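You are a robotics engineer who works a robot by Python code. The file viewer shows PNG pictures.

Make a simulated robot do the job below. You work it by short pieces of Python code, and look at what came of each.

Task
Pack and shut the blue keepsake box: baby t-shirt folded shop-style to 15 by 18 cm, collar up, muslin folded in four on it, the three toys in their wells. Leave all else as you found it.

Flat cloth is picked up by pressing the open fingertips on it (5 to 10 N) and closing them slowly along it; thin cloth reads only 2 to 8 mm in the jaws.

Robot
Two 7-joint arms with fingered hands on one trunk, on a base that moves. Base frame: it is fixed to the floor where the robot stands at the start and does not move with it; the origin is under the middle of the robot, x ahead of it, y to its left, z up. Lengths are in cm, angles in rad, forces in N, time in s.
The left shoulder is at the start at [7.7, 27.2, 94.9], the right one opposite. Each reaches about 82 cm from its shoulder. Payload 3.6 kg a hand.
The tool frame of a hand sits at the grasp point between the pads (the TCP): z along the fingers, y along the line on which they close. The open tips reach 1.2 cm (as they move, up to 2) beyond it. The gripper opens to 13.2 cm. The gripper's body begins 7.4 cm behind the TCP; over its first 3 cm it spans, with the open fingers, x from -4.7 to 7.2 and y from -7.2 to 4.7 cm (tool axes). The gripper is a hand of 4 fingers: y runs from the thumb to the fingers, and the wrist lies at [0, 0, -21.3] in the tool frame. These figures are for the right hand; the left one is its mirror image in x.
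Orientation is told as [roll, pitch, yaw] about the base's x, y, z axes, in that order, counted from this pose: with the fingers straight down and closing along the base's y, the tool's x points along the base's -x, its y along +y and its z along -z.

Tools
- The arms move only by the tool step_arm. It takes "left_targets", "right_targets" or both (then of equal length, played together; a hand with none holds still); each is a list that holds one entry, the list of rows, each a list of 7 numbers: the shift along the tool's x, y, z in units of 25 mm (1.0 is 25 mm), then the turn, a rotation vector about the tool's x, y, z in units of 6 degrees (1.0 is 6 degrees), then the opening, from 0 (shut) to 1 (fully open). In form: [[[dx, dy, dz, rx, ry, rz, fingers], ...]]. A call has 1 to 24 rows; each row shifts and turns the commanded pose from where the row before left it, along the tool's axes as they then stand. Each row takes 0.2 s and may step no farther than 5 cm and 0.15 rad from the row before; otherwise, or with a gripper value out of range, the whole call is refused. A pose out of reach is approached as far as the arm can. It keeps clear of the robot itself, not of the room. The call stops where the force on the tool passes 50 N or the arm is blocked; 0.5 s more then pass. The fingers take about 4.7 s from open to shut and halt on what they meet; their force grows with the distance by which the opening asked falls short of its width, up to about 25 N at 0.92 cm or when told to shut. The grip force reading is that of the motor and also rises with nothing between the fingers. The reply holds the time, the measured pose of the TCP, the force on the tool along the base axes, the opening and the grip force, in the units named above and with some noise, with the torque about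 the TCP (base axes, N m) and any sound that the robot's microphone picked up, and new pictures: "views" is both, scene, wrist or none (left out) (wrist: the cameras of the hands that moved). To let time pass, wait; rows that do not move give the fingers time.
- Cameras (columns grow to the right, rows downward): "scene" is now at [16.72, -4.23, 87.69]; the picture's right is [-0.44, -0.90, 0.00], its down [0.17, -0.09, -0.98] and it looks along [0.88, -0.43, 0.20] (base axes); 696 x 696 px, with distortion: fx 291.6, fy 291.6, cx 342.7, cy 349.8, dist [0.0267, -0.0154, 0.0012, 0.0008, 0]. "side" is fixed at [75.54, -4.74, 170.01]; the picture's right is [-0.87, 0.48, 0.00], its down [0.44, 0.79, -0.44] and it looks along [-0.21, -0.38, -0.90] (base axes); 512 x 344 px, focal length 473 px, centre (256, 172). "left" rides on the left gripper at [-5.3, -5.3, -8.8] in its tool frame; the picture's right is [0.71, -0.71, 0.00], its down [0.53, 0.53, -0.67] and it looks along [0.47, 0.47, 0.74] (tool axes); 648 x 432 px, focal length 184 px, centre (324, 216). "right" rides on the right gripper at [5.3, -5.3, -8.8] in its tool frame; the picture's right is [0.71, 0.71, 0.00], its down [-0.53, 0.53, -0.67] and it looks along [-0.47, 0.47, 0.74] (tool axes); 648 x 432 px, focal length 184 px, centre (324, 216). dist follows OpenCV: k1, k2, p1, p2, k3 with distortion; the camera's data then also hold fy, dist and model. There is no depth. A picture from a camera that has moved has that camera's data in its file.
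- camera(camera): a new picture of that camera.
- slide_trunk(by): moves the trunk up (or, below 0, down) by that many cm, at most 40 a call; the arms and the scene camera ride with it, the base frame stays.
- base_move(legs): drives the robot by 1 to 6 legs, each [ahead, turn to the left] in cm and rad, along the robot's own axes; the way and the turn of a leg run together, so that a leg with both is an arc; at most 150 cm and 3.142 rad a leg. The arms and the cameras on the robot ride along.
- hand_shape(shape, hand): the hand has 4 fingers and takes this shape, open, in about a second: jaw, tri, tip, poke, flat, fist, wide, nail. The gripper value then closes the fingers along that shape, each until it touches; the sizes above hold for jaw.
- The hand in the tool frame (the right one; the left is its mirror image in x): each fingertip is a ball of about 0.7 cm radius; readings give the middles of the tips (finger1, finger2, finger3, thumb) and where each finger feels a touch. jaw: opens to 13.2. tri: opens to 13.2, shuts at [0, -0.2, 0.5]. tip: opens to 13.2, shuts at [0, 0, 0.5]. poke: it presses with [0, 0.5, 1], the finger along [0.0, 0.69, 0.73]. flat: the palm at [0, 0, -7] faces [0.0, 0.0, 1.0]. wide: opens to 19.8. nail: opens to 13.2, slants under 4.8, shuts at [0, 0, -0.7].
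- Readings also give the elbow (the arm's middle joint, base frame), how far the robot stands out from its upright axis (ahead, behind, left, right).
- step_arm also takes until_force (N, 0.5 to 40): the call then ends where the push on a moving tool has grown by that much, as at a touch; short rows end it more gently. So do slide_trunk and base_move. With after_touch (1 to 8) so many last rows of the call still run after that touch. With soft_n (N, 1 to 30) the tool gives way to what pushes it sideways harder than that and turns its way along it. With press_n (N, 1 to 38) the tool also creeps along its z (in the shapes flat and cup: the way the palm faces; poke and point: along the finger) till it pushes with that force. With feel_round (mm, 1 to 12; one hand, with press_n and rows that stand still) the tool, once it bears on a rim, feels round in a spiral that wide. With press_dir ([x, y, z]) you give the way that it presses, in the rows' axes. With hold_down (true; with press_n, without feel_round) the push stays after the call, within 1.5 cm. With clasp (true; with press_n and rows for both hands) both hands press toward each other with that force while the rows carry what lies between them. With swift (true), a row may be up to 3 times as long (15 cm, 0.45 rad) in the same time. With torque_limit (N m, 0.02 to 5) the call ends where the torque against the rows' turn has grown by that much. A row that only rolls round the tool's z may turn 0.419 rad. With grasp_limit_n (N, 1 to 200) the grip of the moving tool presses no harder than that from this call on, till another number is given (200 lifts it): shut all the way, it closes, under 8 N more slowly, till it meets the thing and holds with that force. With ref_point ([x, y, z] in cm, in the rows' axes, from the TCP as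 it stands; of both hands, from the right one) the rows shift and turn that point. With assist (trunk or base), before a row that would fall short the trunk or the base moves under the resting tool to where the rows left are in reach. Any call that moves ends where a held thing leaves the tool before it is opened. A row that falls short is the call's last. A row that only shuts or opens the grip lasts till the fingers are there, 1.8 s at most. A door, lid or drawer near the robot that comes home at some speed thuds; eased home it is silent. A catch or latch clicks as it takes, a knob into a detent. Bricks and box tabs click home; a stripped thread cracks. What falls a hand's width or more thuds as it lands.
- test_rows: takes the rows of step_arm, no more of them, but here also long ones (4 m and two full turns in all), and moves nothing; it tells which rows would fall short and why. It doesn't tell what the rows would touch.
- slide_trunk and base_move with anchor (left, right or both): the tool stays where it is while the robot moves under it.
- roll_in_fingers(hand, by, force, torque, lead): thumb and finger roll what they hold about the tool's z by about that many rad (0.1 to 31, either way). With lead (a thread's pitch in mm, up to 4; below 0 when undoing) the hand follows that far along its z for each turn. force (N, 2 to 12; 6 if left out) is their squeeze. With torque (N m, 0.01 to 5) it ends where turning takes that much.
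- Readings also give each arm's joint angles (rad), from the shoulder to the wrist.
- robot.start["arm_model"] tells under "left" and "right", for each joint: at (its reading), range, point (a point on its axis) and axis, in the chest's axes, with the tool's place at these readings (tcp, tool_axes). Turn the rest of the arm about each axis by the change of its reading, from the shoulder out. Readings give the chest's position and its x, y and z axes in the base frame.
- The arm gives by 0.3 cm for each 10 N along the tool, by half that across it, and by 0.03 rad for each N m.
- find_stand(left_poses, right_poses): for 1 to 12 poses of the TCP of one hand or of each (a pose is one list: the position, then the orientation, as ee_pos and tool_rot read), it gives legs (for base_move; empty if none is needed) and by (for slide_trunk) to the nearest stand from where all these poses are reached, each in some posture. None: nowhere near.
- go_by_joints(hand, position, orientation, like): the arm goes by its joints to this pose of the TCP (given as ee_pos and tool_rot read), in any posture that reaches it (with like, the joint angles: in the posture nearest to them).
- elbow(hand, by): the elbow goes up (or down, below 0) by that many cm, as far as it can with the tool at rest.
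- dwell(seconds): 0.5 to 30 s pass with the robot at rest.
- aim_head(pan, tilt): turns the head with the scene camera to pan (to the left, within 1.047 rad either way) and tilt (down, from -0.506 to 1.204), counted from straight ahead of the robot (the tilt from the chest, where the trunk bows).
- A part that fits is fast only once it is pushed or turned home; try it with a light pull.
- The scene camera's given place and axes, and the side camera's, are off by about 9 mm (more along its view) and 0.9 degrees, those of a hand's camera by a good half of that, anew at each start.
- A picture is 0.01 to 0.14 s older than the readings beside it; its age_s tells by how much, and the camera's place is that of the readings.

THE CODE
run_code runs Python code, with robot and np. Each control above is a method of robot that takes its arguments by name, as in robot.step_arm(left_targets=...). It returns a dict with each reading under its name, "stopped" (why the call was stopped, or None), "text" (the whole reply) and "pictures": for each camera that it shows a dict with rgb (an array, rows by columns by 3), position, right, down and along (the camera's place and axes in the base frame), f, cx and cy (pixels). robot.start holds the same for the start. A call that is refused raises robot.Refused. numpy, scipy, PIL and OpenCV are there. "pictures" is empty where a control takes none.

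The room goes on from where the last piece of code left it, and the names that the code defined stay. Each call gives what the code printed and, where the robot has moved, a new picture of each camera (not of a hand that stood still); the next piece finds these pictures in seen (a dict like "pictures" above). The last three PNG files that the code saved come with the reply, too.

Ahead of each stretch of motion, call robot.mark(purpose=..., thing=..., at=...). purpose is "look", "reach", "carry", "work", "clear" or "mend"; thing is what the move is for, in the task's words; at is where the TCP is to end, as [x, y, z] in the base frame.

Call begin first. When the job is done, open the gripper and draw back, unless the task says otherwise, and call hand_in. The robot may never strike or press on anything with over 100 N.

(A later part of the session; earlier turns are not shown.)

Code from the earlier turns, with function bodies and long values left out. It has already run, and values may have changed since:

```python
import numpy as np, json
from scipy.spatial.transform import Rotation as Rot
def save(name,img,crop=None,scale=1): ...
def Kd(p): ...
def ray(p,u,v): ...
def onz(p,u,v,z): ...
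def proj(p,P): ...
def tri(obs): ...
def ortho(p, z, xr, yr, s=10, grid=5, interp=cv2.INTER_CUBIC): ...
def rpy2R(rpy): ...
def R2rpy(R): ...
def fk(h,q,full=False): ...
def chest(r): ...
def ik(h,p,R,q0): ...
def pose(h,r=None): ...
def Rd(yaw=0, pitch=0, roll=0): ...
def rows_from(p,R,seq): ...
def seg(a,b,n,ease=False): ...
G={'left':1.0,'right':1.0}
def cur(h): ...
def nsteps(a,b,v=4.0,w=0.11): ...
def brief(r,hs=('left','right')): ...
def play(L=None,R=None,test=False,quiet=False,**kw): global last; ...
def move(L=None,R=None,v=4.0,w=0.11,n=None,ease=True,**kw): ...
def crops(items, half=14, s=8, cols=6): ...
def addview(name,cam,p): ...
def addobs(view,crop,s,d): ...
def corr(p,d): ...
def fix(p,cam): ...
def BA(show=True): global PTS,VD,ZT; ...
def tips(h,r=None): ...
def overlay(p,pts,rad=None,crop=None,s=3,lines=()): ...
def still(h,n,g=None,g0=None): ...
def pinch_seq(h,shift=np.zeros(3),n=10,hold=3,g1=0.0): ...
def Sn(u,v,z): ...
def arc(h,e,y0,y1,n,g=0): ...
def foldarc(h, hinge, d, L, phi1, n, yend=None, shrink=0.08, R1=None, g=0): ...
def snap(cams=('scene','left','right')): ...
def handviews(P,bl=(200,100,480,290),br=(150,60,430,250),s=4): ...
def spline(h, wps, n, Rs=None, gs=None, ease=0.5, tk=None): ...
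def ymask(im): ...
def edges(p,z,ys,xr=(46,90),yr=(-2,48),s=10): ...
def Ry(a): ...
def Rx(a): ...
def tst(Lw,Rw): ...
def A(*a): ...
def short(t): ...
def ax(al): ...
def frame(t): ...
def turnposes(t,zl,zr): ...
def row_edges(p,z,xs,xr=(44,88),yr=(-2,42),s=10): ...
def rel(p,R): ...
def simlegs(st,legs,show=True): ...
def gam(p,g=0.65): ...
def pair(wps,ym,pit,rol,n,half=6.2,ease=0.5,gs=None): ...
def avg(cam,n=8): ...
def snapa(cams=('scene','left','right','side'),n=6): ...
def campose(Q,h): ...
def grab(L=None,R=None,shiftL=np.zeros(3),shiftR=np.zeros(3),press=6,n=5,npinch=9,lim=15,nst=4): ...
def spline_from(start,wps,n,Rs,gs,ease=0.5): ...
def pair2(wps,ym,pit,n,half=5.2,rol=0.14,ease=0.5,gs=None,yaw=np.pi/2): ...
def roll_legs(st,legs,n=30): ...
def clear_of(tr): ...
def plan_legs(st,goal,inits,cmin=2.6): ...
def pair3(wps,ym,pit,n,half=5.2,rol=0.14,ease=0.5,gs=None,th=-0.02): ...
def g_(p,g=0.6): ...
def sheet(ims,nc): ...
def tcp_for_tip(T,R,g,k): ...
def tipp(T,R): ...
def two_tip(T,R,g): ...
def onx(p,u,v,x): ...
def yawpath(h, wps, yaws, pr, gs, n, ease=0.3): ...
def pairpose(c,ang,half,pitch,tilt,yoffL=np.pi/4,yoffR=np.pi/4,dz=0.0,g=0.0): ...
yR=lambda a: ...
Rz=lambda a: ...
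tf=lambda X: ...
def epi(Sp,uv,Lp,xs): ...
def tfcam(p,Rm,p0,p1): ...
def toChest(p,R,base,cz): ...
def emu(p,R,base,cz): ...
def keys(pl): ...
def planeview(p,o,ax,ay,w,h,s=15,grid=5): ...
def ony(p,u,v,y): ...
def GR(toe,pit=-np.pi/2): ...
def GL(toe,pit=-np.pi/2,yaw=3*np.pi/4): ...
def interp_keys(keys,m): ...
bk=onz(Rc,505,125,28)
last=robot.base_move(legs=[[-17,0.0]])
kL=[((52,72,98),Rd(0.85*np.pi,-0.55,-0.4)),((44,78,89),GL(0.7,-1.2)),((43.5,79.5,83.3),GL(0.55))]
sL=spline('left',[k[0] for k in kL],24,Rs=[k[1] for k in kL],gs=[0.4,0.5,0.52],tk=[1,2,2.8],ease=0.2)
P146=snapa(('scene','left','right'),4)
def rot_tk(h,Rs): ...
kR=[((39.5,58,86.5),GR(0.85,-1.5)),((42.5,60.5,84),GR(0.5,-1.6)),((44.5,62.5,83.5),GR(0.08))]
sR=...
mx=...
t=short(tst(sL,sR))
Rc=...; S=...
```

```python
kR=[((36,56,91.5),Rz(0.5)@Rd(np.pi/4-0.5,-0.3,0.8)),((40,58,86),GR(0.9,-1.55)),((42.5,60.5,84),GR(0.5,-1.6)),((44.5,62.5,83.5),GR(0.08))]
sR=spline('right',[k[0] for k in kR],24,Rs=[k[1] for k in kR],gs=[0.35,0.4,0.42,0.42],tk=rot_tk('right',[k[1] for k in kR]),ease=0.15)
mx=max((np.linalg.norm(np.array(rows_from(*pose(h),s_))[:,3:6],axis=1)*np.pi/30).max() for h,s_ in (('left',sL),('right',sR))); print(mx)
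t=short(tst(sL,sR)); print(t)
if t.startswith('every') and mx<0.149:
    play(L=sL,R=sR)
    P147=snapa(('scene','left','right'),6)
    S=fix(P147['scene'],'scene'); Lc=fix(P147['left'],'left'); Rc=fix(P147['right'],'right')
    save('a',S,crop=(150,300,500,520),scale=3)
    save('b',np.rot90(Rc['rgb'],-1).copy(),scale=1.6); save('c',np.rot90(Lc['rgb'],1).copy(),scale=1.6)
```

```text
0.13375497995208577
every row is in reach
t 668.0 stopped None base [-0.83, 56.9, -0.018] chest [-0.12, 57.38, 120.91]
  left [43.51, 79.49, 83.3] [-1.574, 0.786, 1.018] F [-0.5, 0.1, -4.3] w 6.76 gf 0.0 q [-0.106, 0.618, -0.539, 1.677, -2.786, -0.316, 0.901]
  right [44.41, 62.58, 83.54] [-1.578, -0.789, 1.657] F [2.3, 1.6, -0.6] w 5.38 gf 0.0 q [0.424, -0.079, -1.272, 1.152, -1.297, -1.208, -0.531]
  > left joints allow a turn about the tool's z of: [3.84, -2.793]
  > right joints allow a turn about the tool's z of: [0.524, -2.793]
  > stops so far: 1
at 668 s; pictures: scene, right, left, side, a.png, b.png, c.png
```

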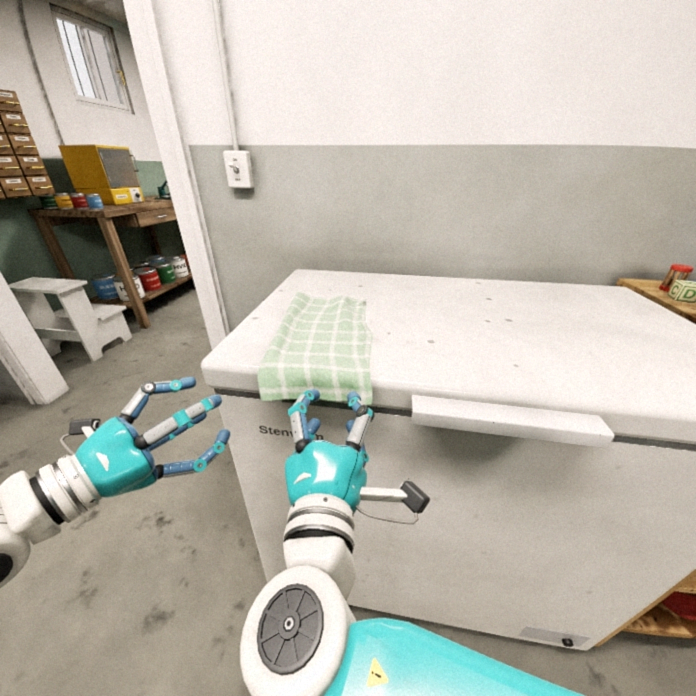

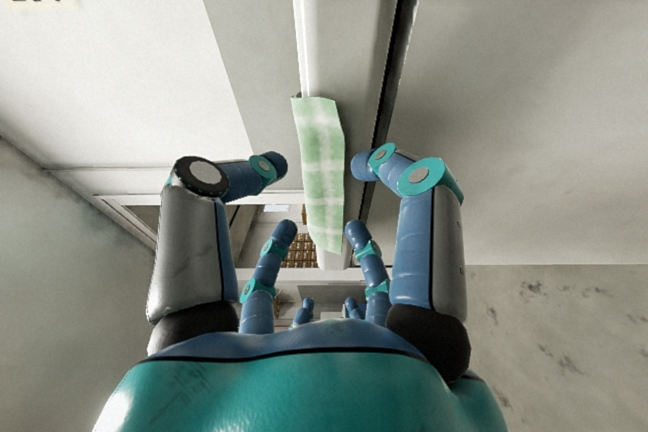

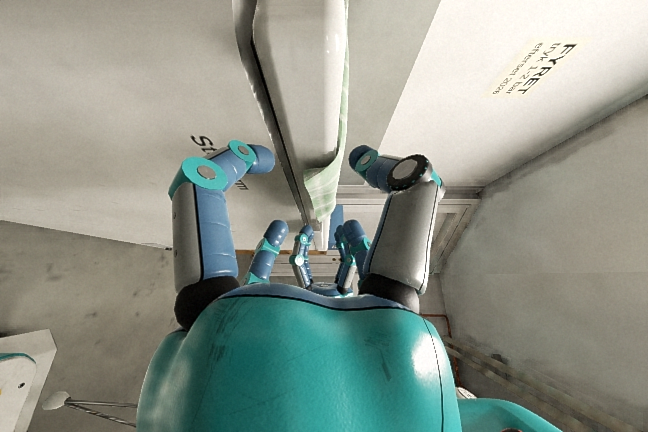

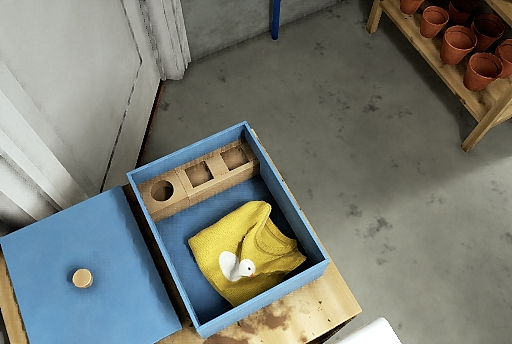

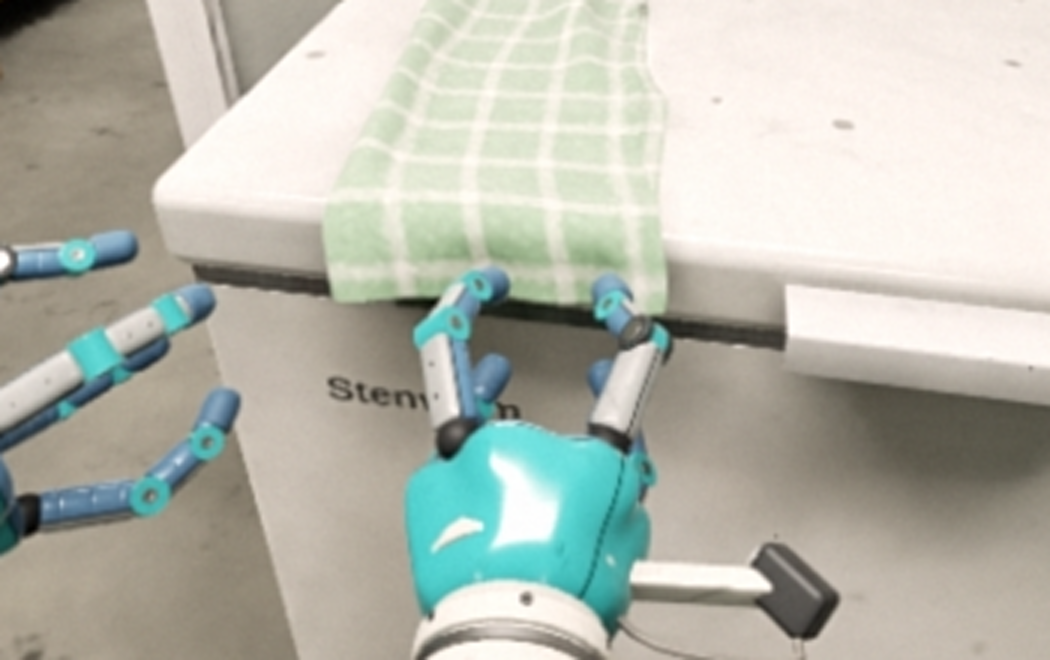

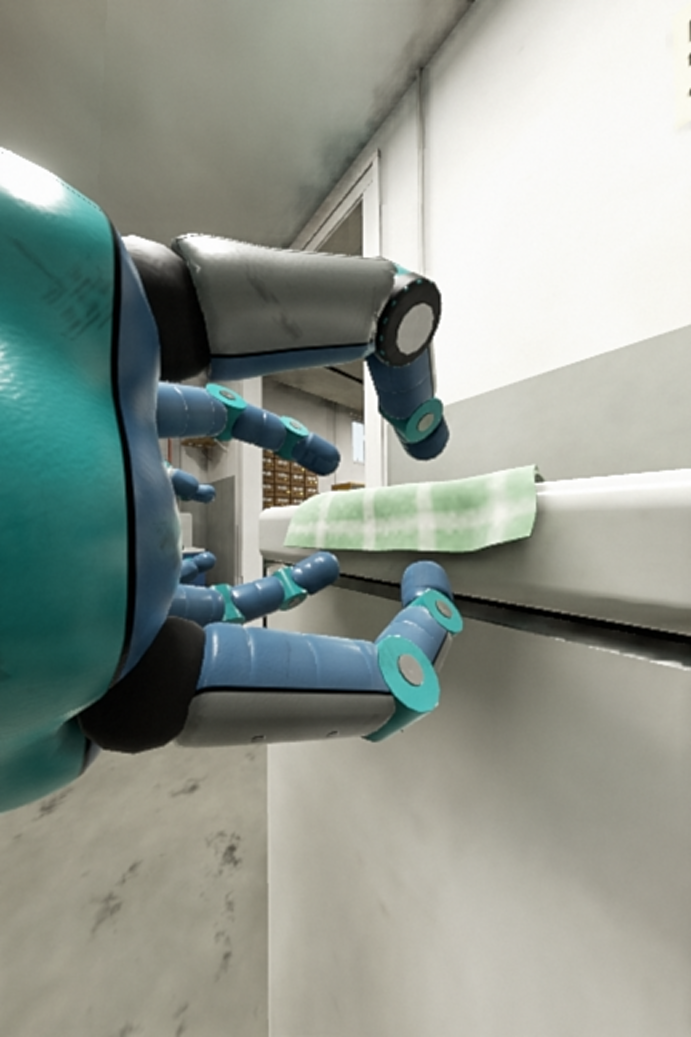

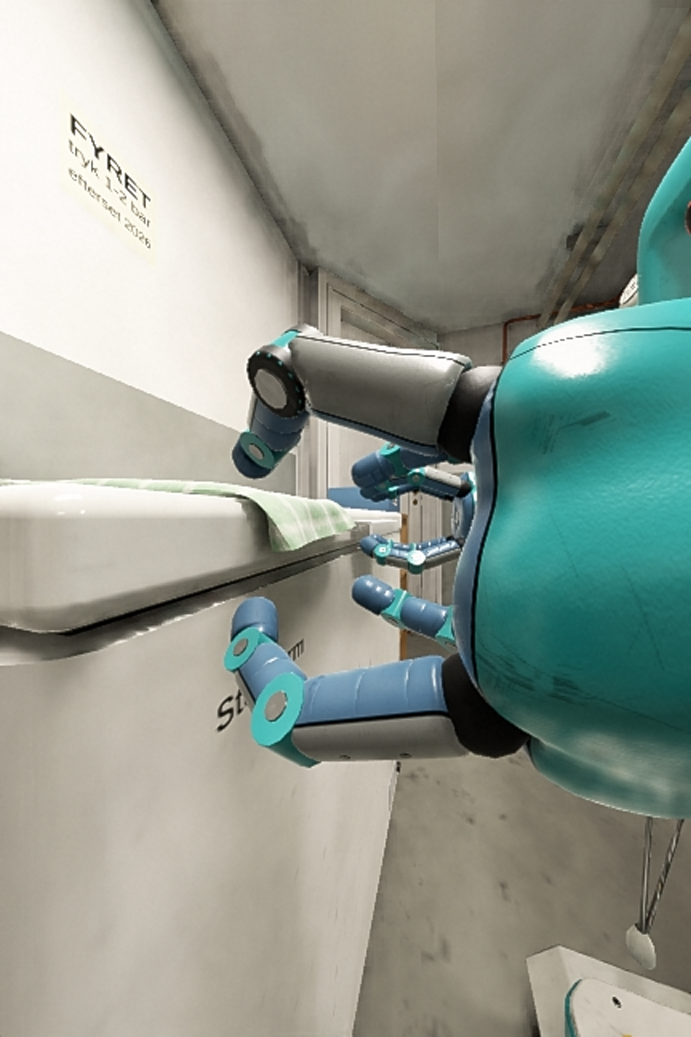

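```python
save('b',np.rot90(gam(Rc,1.3)['rgb'][80:270,275:365],-1).copy(),scale=7); save('c',np.rot90(gam(Lc,1.1)['rgb'][140:240,285:365],1).copy(),scale=10)
print('C',tri([(S,372,403.5),(Rc,335.5,99.5)]))
print('E',tri([(S,262,400.5),(Rc,341,254),(Lc,303,172)]),tri([(Rc,341,254),(Lc,303,172)]))
print('handle root',[onx(S,412,394.5,x).round(1) for x in (50.5,51,51.5)])
print(Rc['position'],Lc['position'])
for x in (50.5,51,51.5): print(x,onx(Rc,292,97,x).round(1), onx(Rc,375,120,x).round(1),onx(Rc,396,0,x).round(1))
```

```text
C (array([48.01, 57.59, 82.62]), [0.2, 0.2])
E (array([48.4 , 74.  , 81.36]), [0.62, 0.57, 0.78]) (array([48.44, 74.97, 81.54]), [0.43, 0.43])
handle root [array([50.5, 51.9, 82.9]), array([51. , 51.8, 82.5]), array([51.5, 51.7, 82.1])]
[35.9  54.67 83.1 ] [39.32 91.27 83.92]
50.5 [50.5 58.3 85.4] [50.5 59.8 79.5] [50.5 54.  79.5]
51 [51.  58.4 85.5] [51.  59.9 79.3] [51.  53.9 79.4]
51.5 [51.5 58.5 85.6] [51.5 60.1 79.2] [51.5 53.9 79.3]
at 668 s; pictures: b.png, c.png
```

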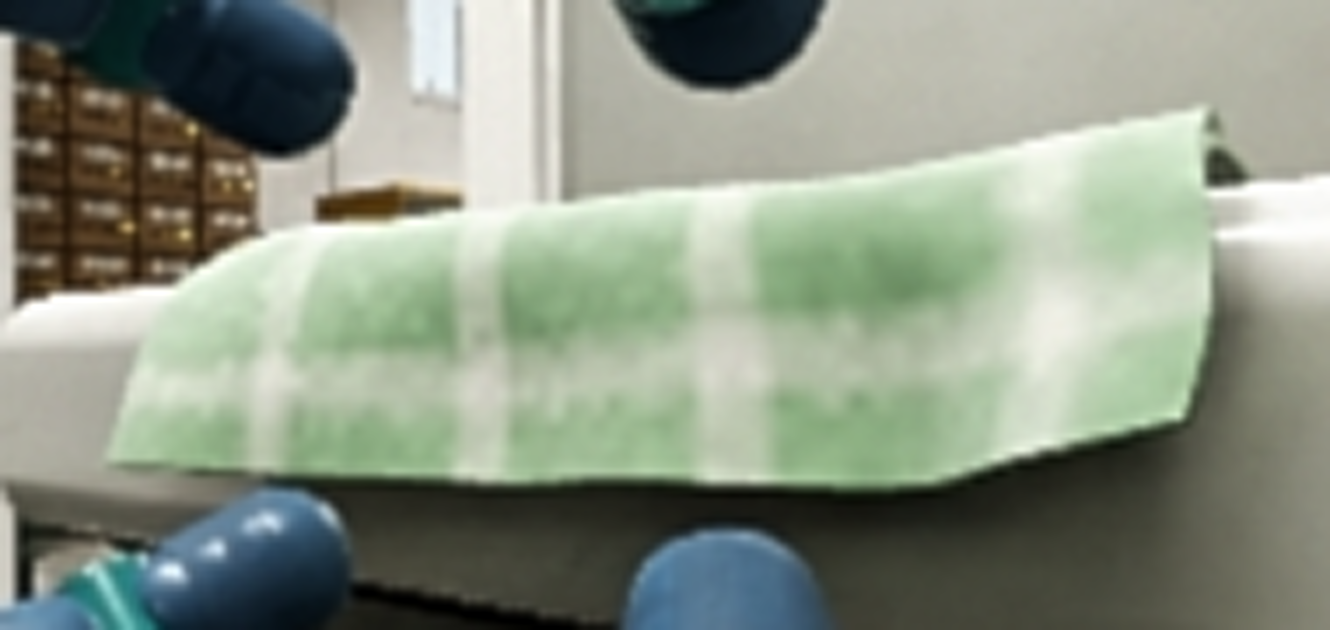

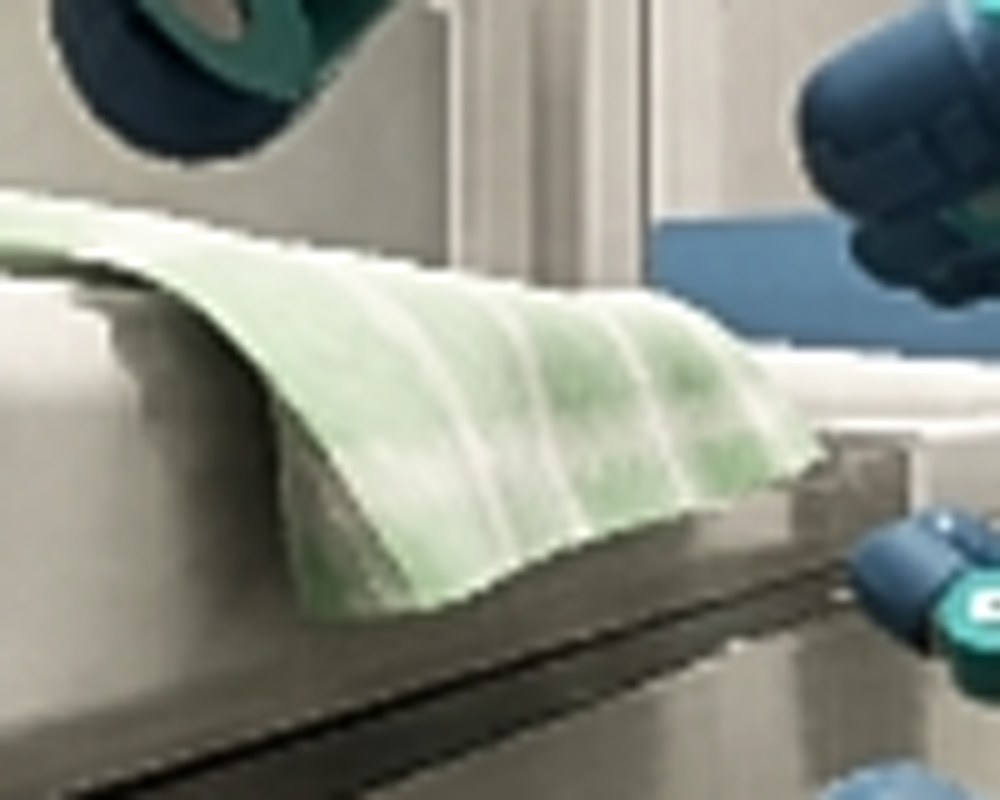

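```python
robot.mark(purpose='reach',thing='muslin',at=[49.8,62.5,83.3])
RRg=GR(0.05)
pL,RLc,_=cur('left')
sR=[(np.array([46,62.5,83.3]),RRg,0.46),(np.array([47.6,62.5,83.25]),RRg,0.46),(np.array([48.7,62.5,83.25]),RRg,0.46)]
play(R=sR,quiet=True)
sR=[(np.array([x,62.5,83.25]),RRg,0.46) for x in np.arange(48.95,50.5,0.2)]
play(R=sR,until_force=3)
P148=snapa(('scene','left','right'),4)
S=fix(P148['scene'],'scene'); Lc=fix(P148['left'],'left'); Rc=fix(P148['right'],'right')
save('b',np.rot90(gam(Rc,1.0)['rgb'][70:300,240:410],-1).copy(),scale=5); save('c',np.rot90(gam(Lc,1.0)['rgb'][140:260,275:375],1).copy(),scale=9)
print(tips('right').round(2))
```

```text
t 671.0 stopped stopped in row 5 (right hand): the force on the tool changed by as much as was asked; the commanded pose now lies on the row's line, as far along as the tool got base [-0.83, 56.9, -0.018] chest [-0.13, 57.42, 120.91]
  right [49.23, 62.48, 83.26] [-1.571, -0.784, 1.621] F [2.4, 1.5, -0.4] w 6.0 gf 0.1 q [0.703, -0.099, -1.485, 0.963, -0.962, -1.325, -0.363]
  > right joints allow a turn about the tool's z of: [0.0, -2.793]
  > stops so far: 1
  > stopped in row 5 (right hand): the force on the tool changed by as much as was asked; the commanded pose now lies on the row's line, as far along as the tool got
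[[49.83 59.85 80.65]
 [49.73 65.11 80.55]
 [49.71 65.09 85.85]
 [49.9  59.9  85.81]]
at 671 s; pictures: scene, right, side, b.png, c.png
```

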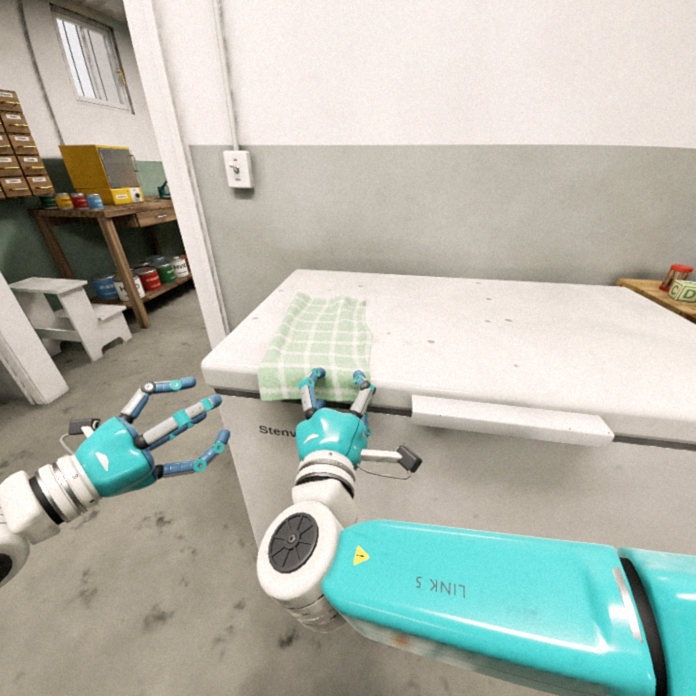

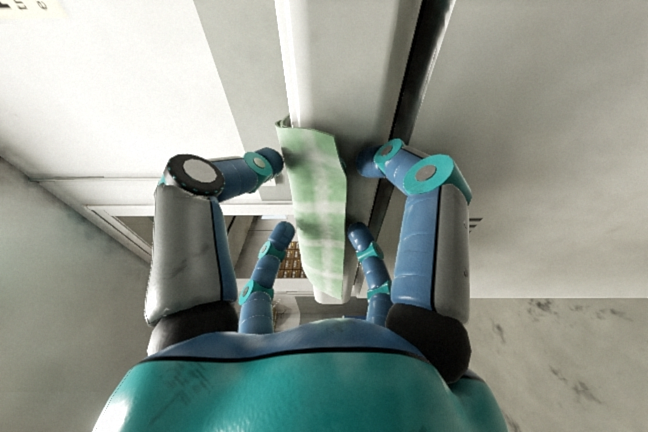

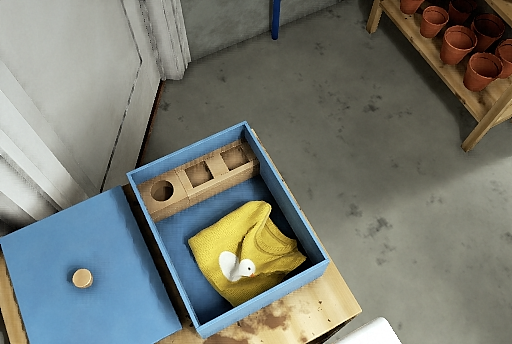

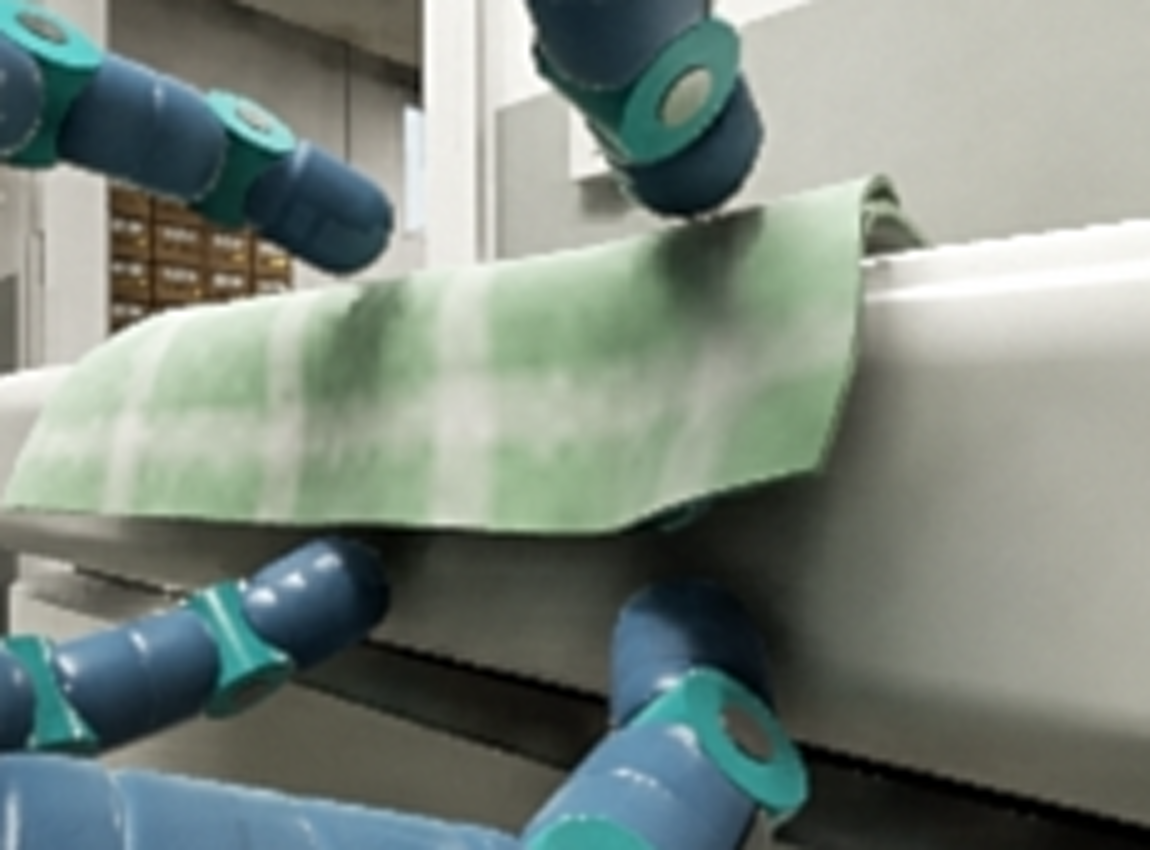

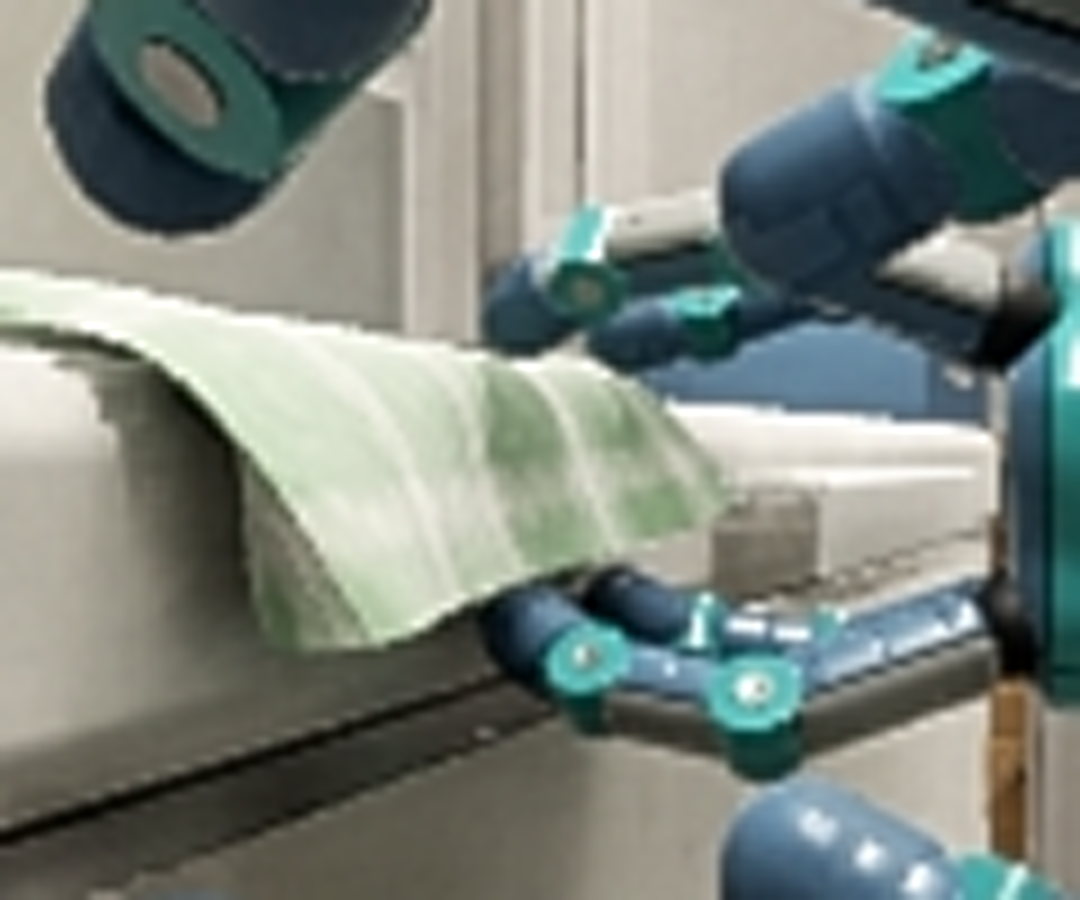

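```python
sR=[(np.array([49.15,63.1,83.25]),RRg,0.46)]
n=12
for k in range(1,n+1):
    g=0.46*(1-k/n); lat=(0.7+6.6*g)/np.sqrt(2)
    sR.append((np.array([49.15+0.45*(k/n)**2,60.4+lat,85.85-lat]),RRg,g))
sR+=[sR[-1]]*2
robot.mark(purpose='reach',thing='muslin',at=sR[-1][0].tolist())
play(R=sR,grasp_limit_n=18)
P149=snapa(('scene','left','right'),4)
S=fix(P149['scene'],'scene'); Lc=fix(P149['left'],'left'); Rc=fix(P149['right'],'right')
save('a',S,crop=(230,320,420,460),scale=5)
save('b',np.rot90(gam(Rc,0.8)['rgb'][110:300,240:410],-1).copy(),scale=6); save('c',np.rot90(gam(Lc,1.0)['rgb'][140:260,275:375],1).copy(),scale=9)
print(tips('right').round(2),last['right_fingertips'])
```

```text
t 671.3 stopped None base [-0.83, 56.9, -0.018] chest [-0.12, 57.42, 120.9]
  right [49.23, 62.48, 83.26] [-1.573, -0.784, 1.623] F [2.1, 1.4, -0.4] w 6.0 gf 0.1 q [0.703, -0.099, -1.485, 0.963, -0.962, -1.325, -0.363]
  > right hand out of reach, approached as far as the arm can: row 1 (row 1: the arm would meet the robot's body; short by 0.6 cm and 0.0 rad)
  > right joints allow a turn about the tool's z of: [0.0, -2.793]
  > stops so far: 1
[[49.84 59.85 80.66]
 [49.73 65.11 80.55]
 [49.7  65.09 85.85]
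 [49.9  59.9  85.81]] [[3.72, -0.03, 0.47], [0.07, 3.76, 0.63], [-3.66, -0.01, 0.61], [0.05, -3.65, 0.54]]
at 671 s; pictures: scene, side, a.png, b.png, c.png
```

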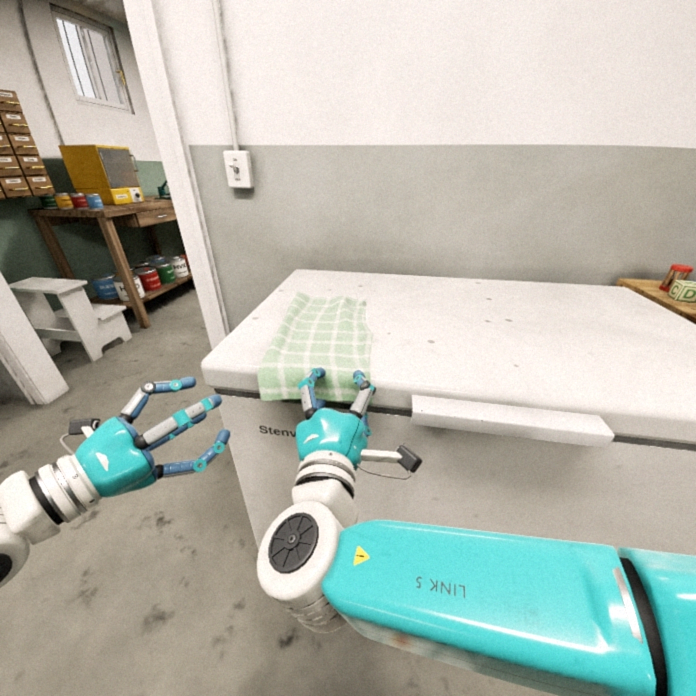

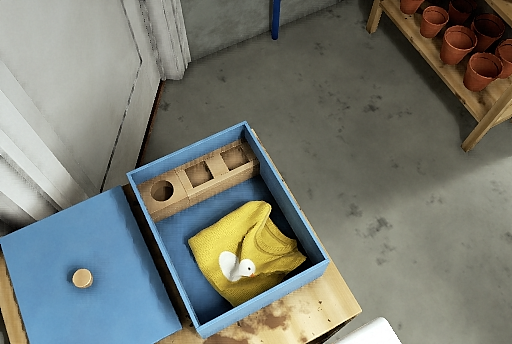

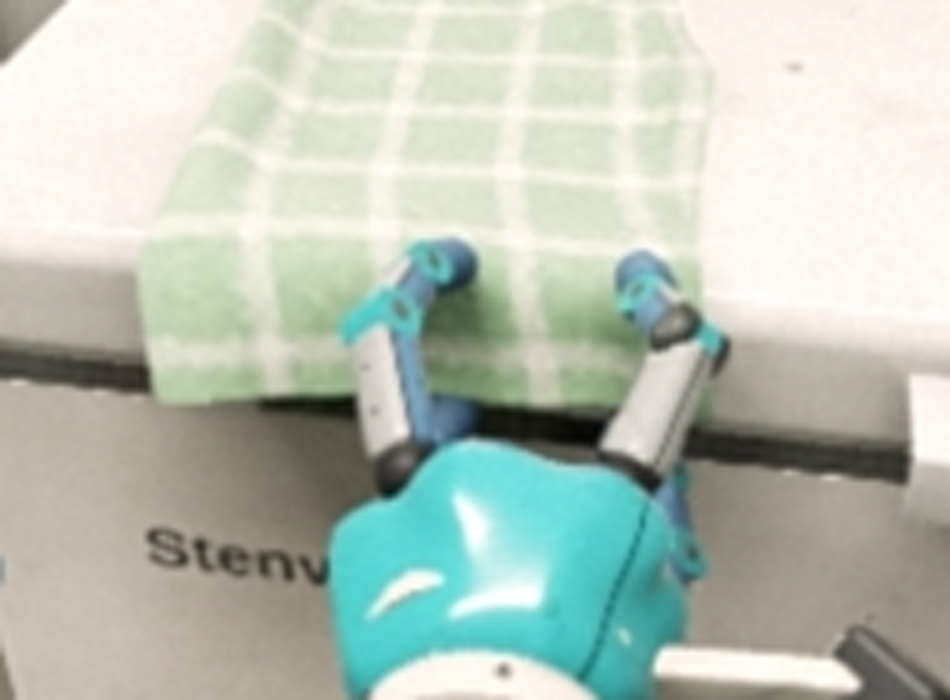

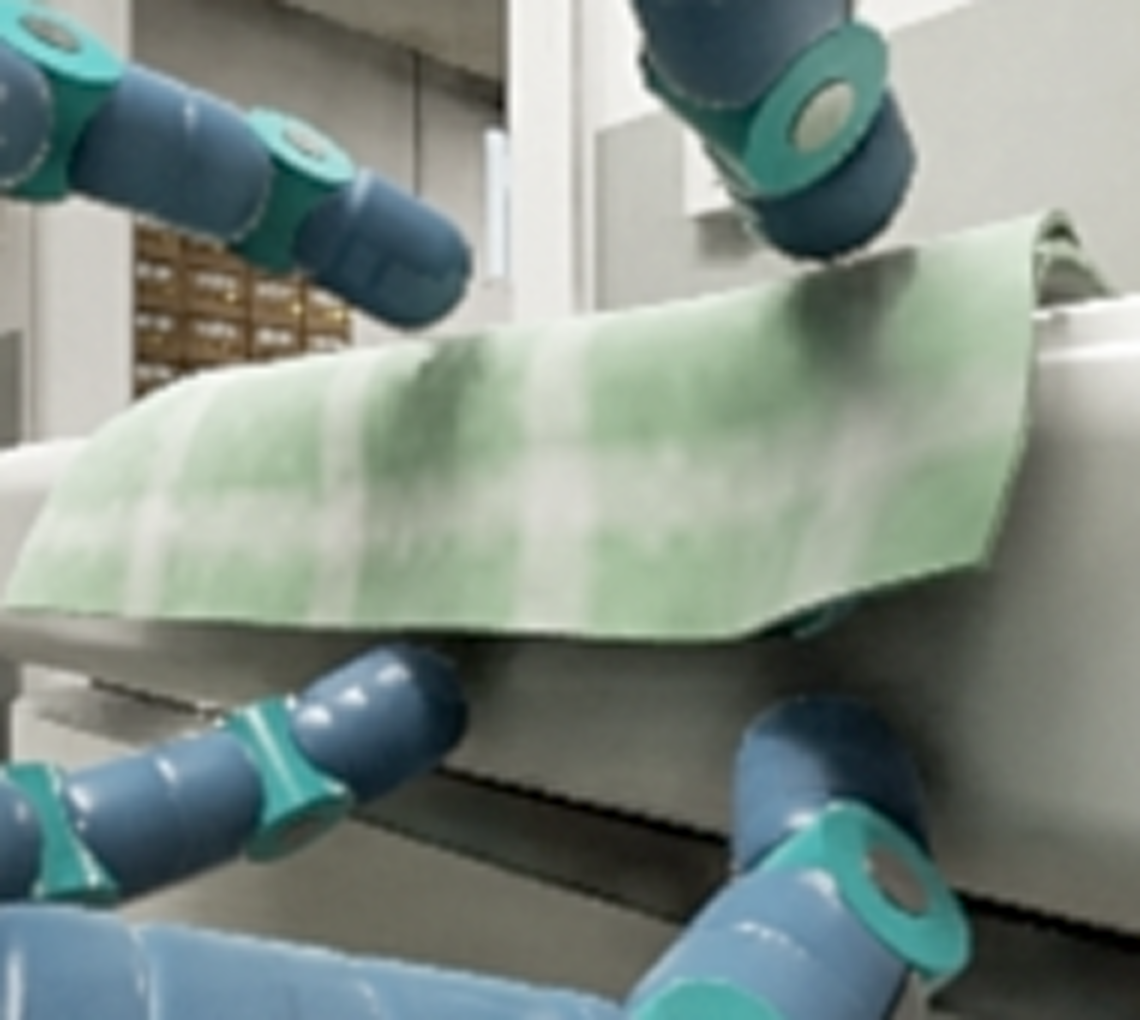

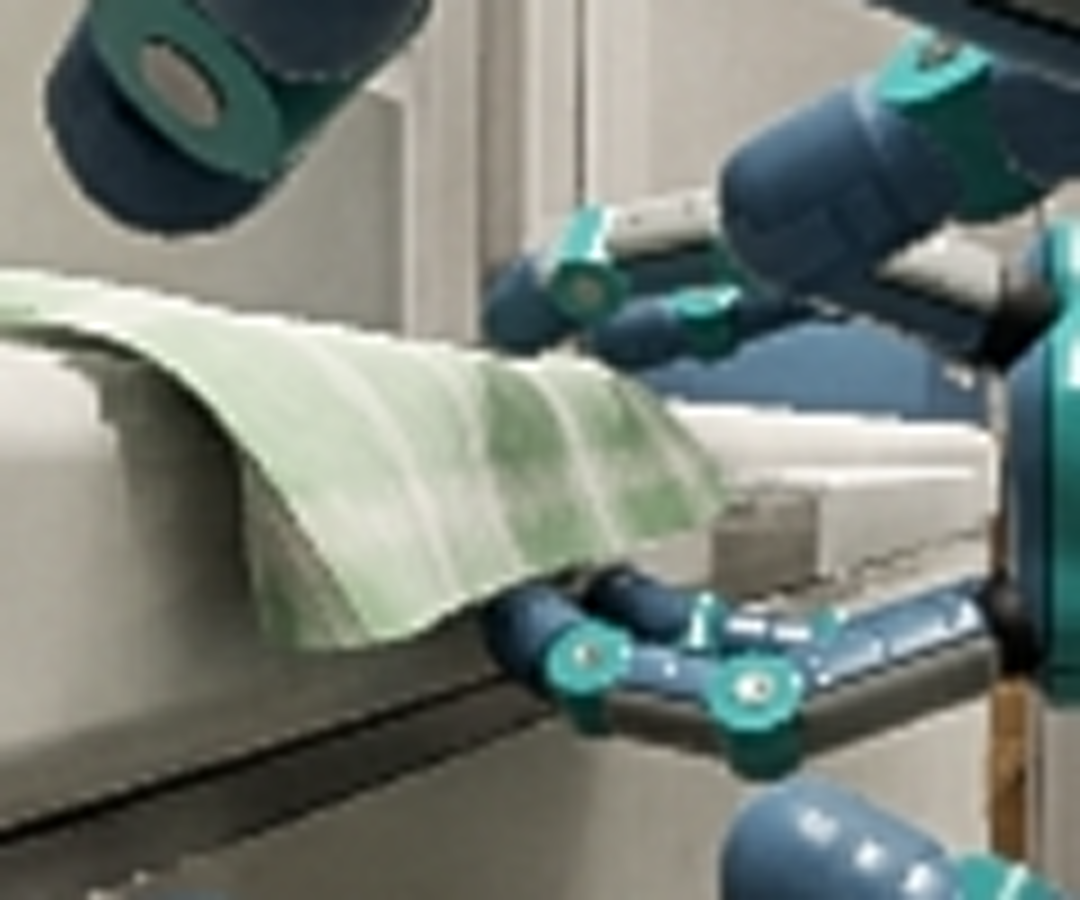

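```python
G['right']=0.46
RRg=GR(0.11)
sR=[(np.array([49.0,63.0,83.25]),RRg,0.46)]
n=12
for k in range(1,n+1):
    g=0.46*(1-k/n); lat=(0.7+6.6*g)/np.sqrt(2)
    sR.append((np.array([49.3-0.11*lat+0.35*(k/n)**2,60.35+lat,85.85-lat]),RRg,g))
sR+=[sR[-1]]*2
t=short(tst(None,sR)); print(t)
if t.startswith('every'):
    play(R=sR,grasp_limit_n=18)
    P149=snapa(('scene','left','right'),4)
    S=fix(P149['scene'],'scene'); Lc=fix(P149['left'],'left'); Rc=fix(P149['right'],'right')
    save('a',S,crop=(230,320,420,460),scale=5)
    save('b',np.rot90(gam(Rc,0.8)['rgb'][110:300,240:410],-1).copy(),scale=6); save('c',np.rot90(gam(Lc,1.0)['rgb'][140:260,275:375],1).copy(),scale=9)
    print(tips('right').round(2),last['right_fingertips'])
```

```text
every row is in reach
t 674.8 stopped None base [-0.83, 56.9, -0.018] chest [-0.15, 57.42, 120.91]
  right [49.43, 60.91, 85.39] [-1.569, -0.784, 1.675] F [-0.9, 1.9, -0.7] w 1.82 gf 18.5 q [0.717, 0.035, -1.475, 1.187, -0.941, -1.311, -0.443]
  > left_mean force: [-0.49, 0.1, -4.36]
  > right_mean force: [-1.11, 2.12, -0.8]
  > right joints allow a turn about the tool's z of: [3.491, -2.967]
  > stops so far: 1
[[49.68 60.27 84.76]
 [49.57 61.51 84.82]
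 [49.6  61.48 85.94]
 [49.73 60.22 86.17]] [[0.91, -0.02, 0.18], [-0.01, 0.81, 0.2], [-0.78, 0.0, 0.23], [-0.04, -1.06, 0.22]]
at 675 s; pictures: scene, right, side, a.png, b.png, c.png
```

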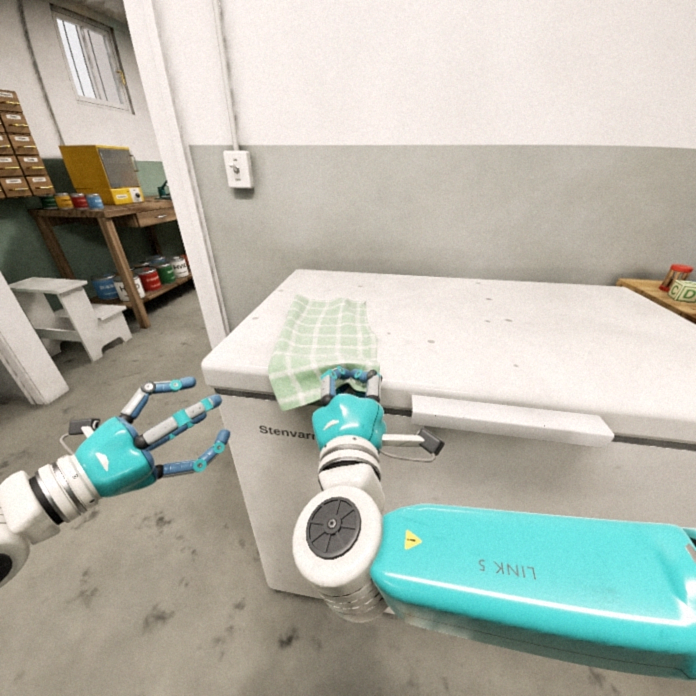

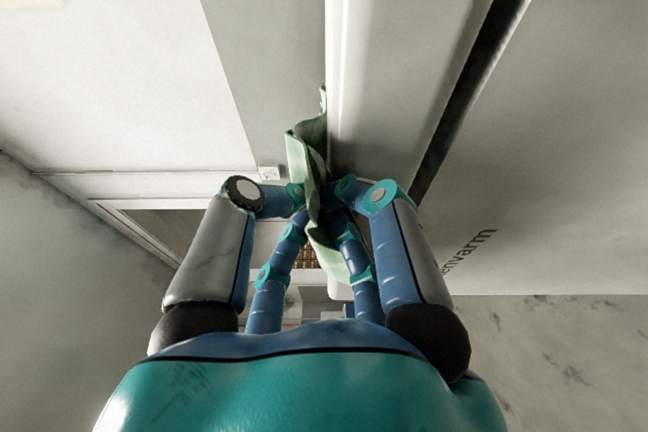

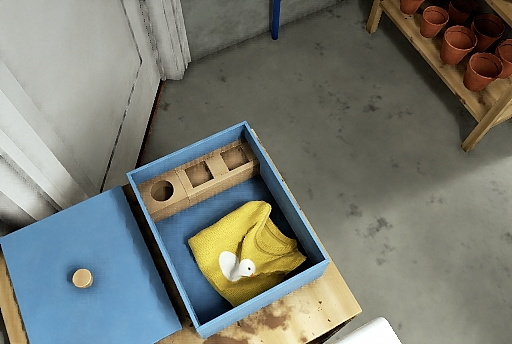

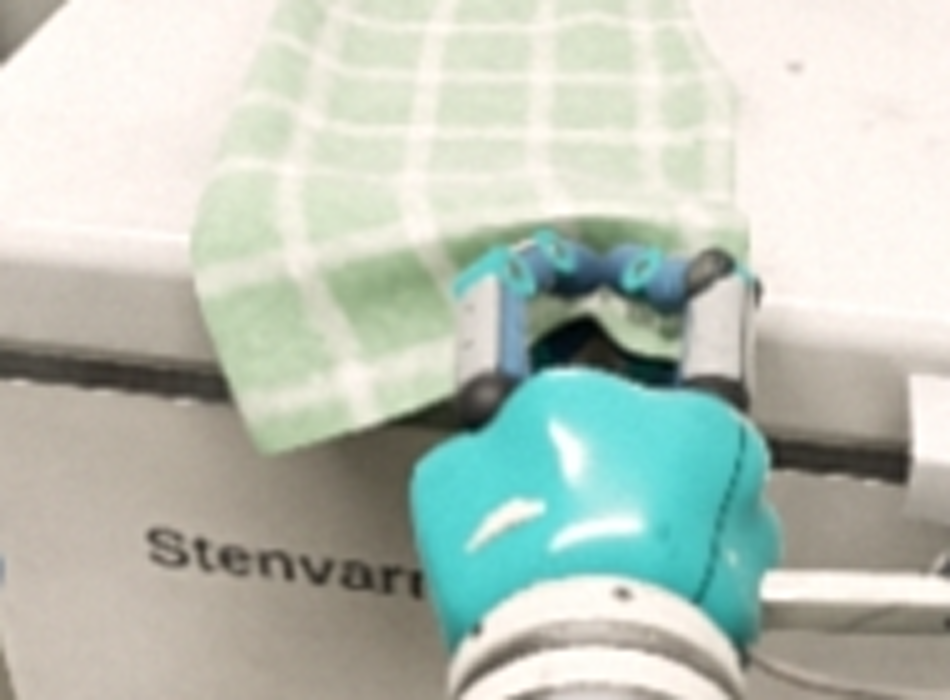

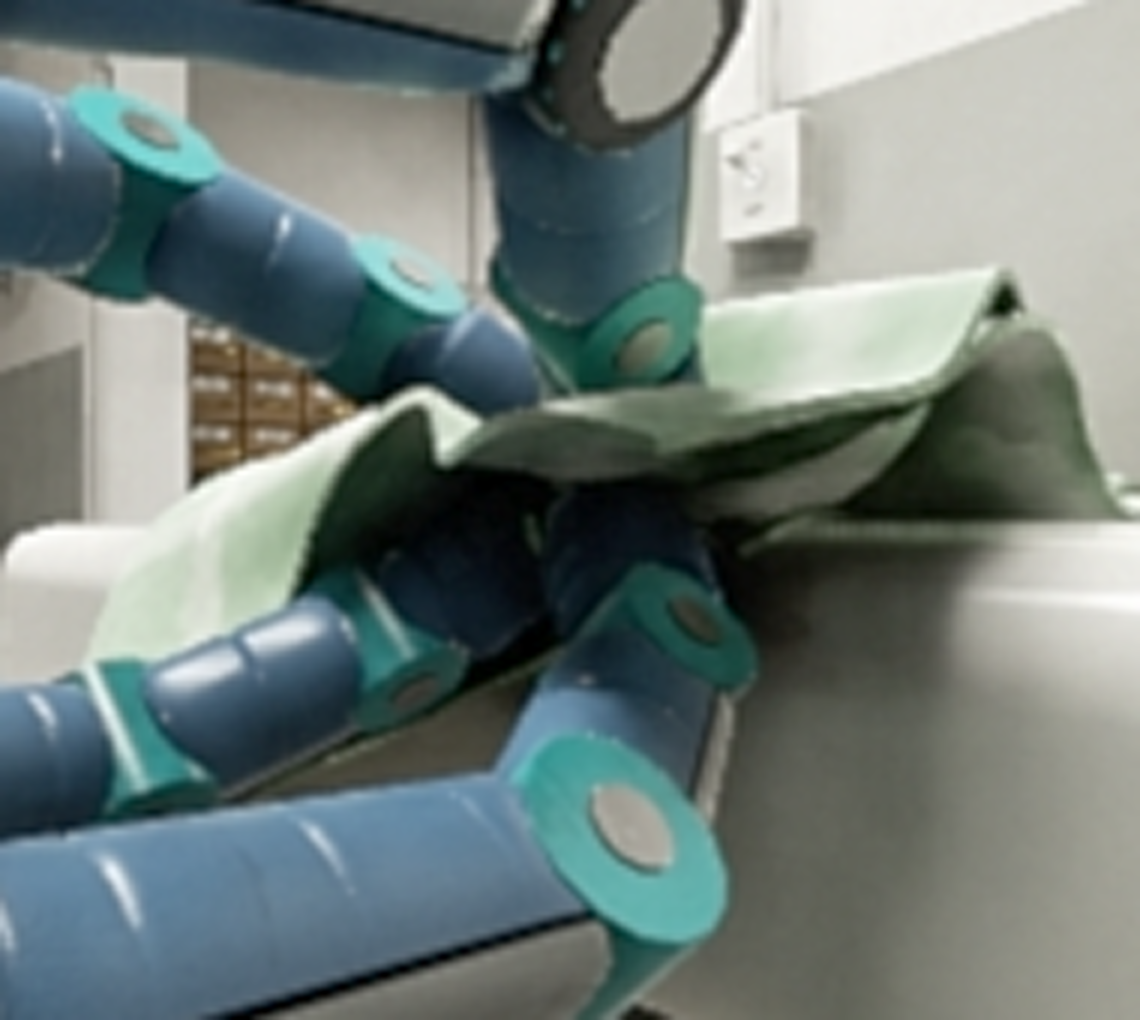

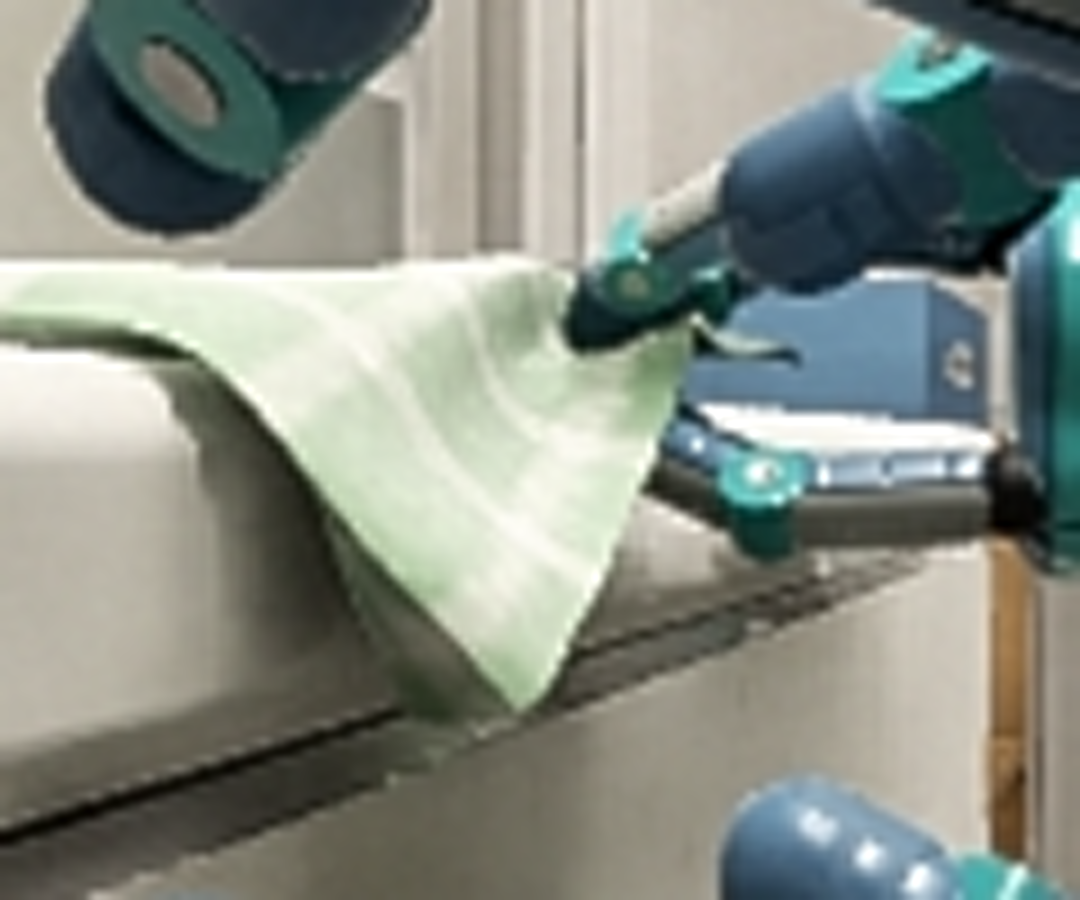

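```python
p,R,_=cur('right')
sR=seg(cur('right'),(p+np.array([-3.0,0.3,0.6]),GR(0.13),0.0),5,True)
t=short(tst(None,sR)); print(t)
if t.startswith('every'):
    robot.mark(purpose='work',thing='muslin',at=sR[-1][0].tolist())
    play(R=sR)
    P150=snapa(('scene','left','right'),8)
    S=fix(P150['scene'],'scene'); Lc=fix(P150['left'],'left'); Rc=fix(P150['right'],'right')
    save('a',S,crop=(230,290,420,460),scale=5)
    save('b',np.rot90(gam(Rc,0.55)['rgb'][90:290,260:380],-1).copy(),scale=7); save('c',np.rot90(gam(Lc,0.8)['rgb'][140:260,275:375],1).copy(),scale=9)
    print(tips('right').round(2),last['right_fingertips'])
```

```text
every row is in reach
t 676.2 stopped None base [-0.83, 56.9, -0.018] chest [-0.11, 57.42, 120.9]
  right [46.6, 61.16, 85.99] [-1.573, -0.786, 1.702] F [2.4, 1.7, -0.6] w 1.8 gf 17.1 q [0.681, 0.068, -1.501, 1.306, -0.963, -1.36, -0.496]
  > right joints allow a turn about the tool's z of: [3.665, -2.967]
  > stops so far: 1
[[46.85 60.62 85.41]
 [46.72 61.76 85.42]
 [46.76 61.74 86.54]
 [46.91 60.47 86.77]] [[0.81, 0.01, 0.18], [-0.01, 0.81, 0.2], [-0.78, 0.0, 0.23], [-0.04, -1.06, 0.22]]
at 676 s; pictures: scene, right, side, a.png, b.png, c.png
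```

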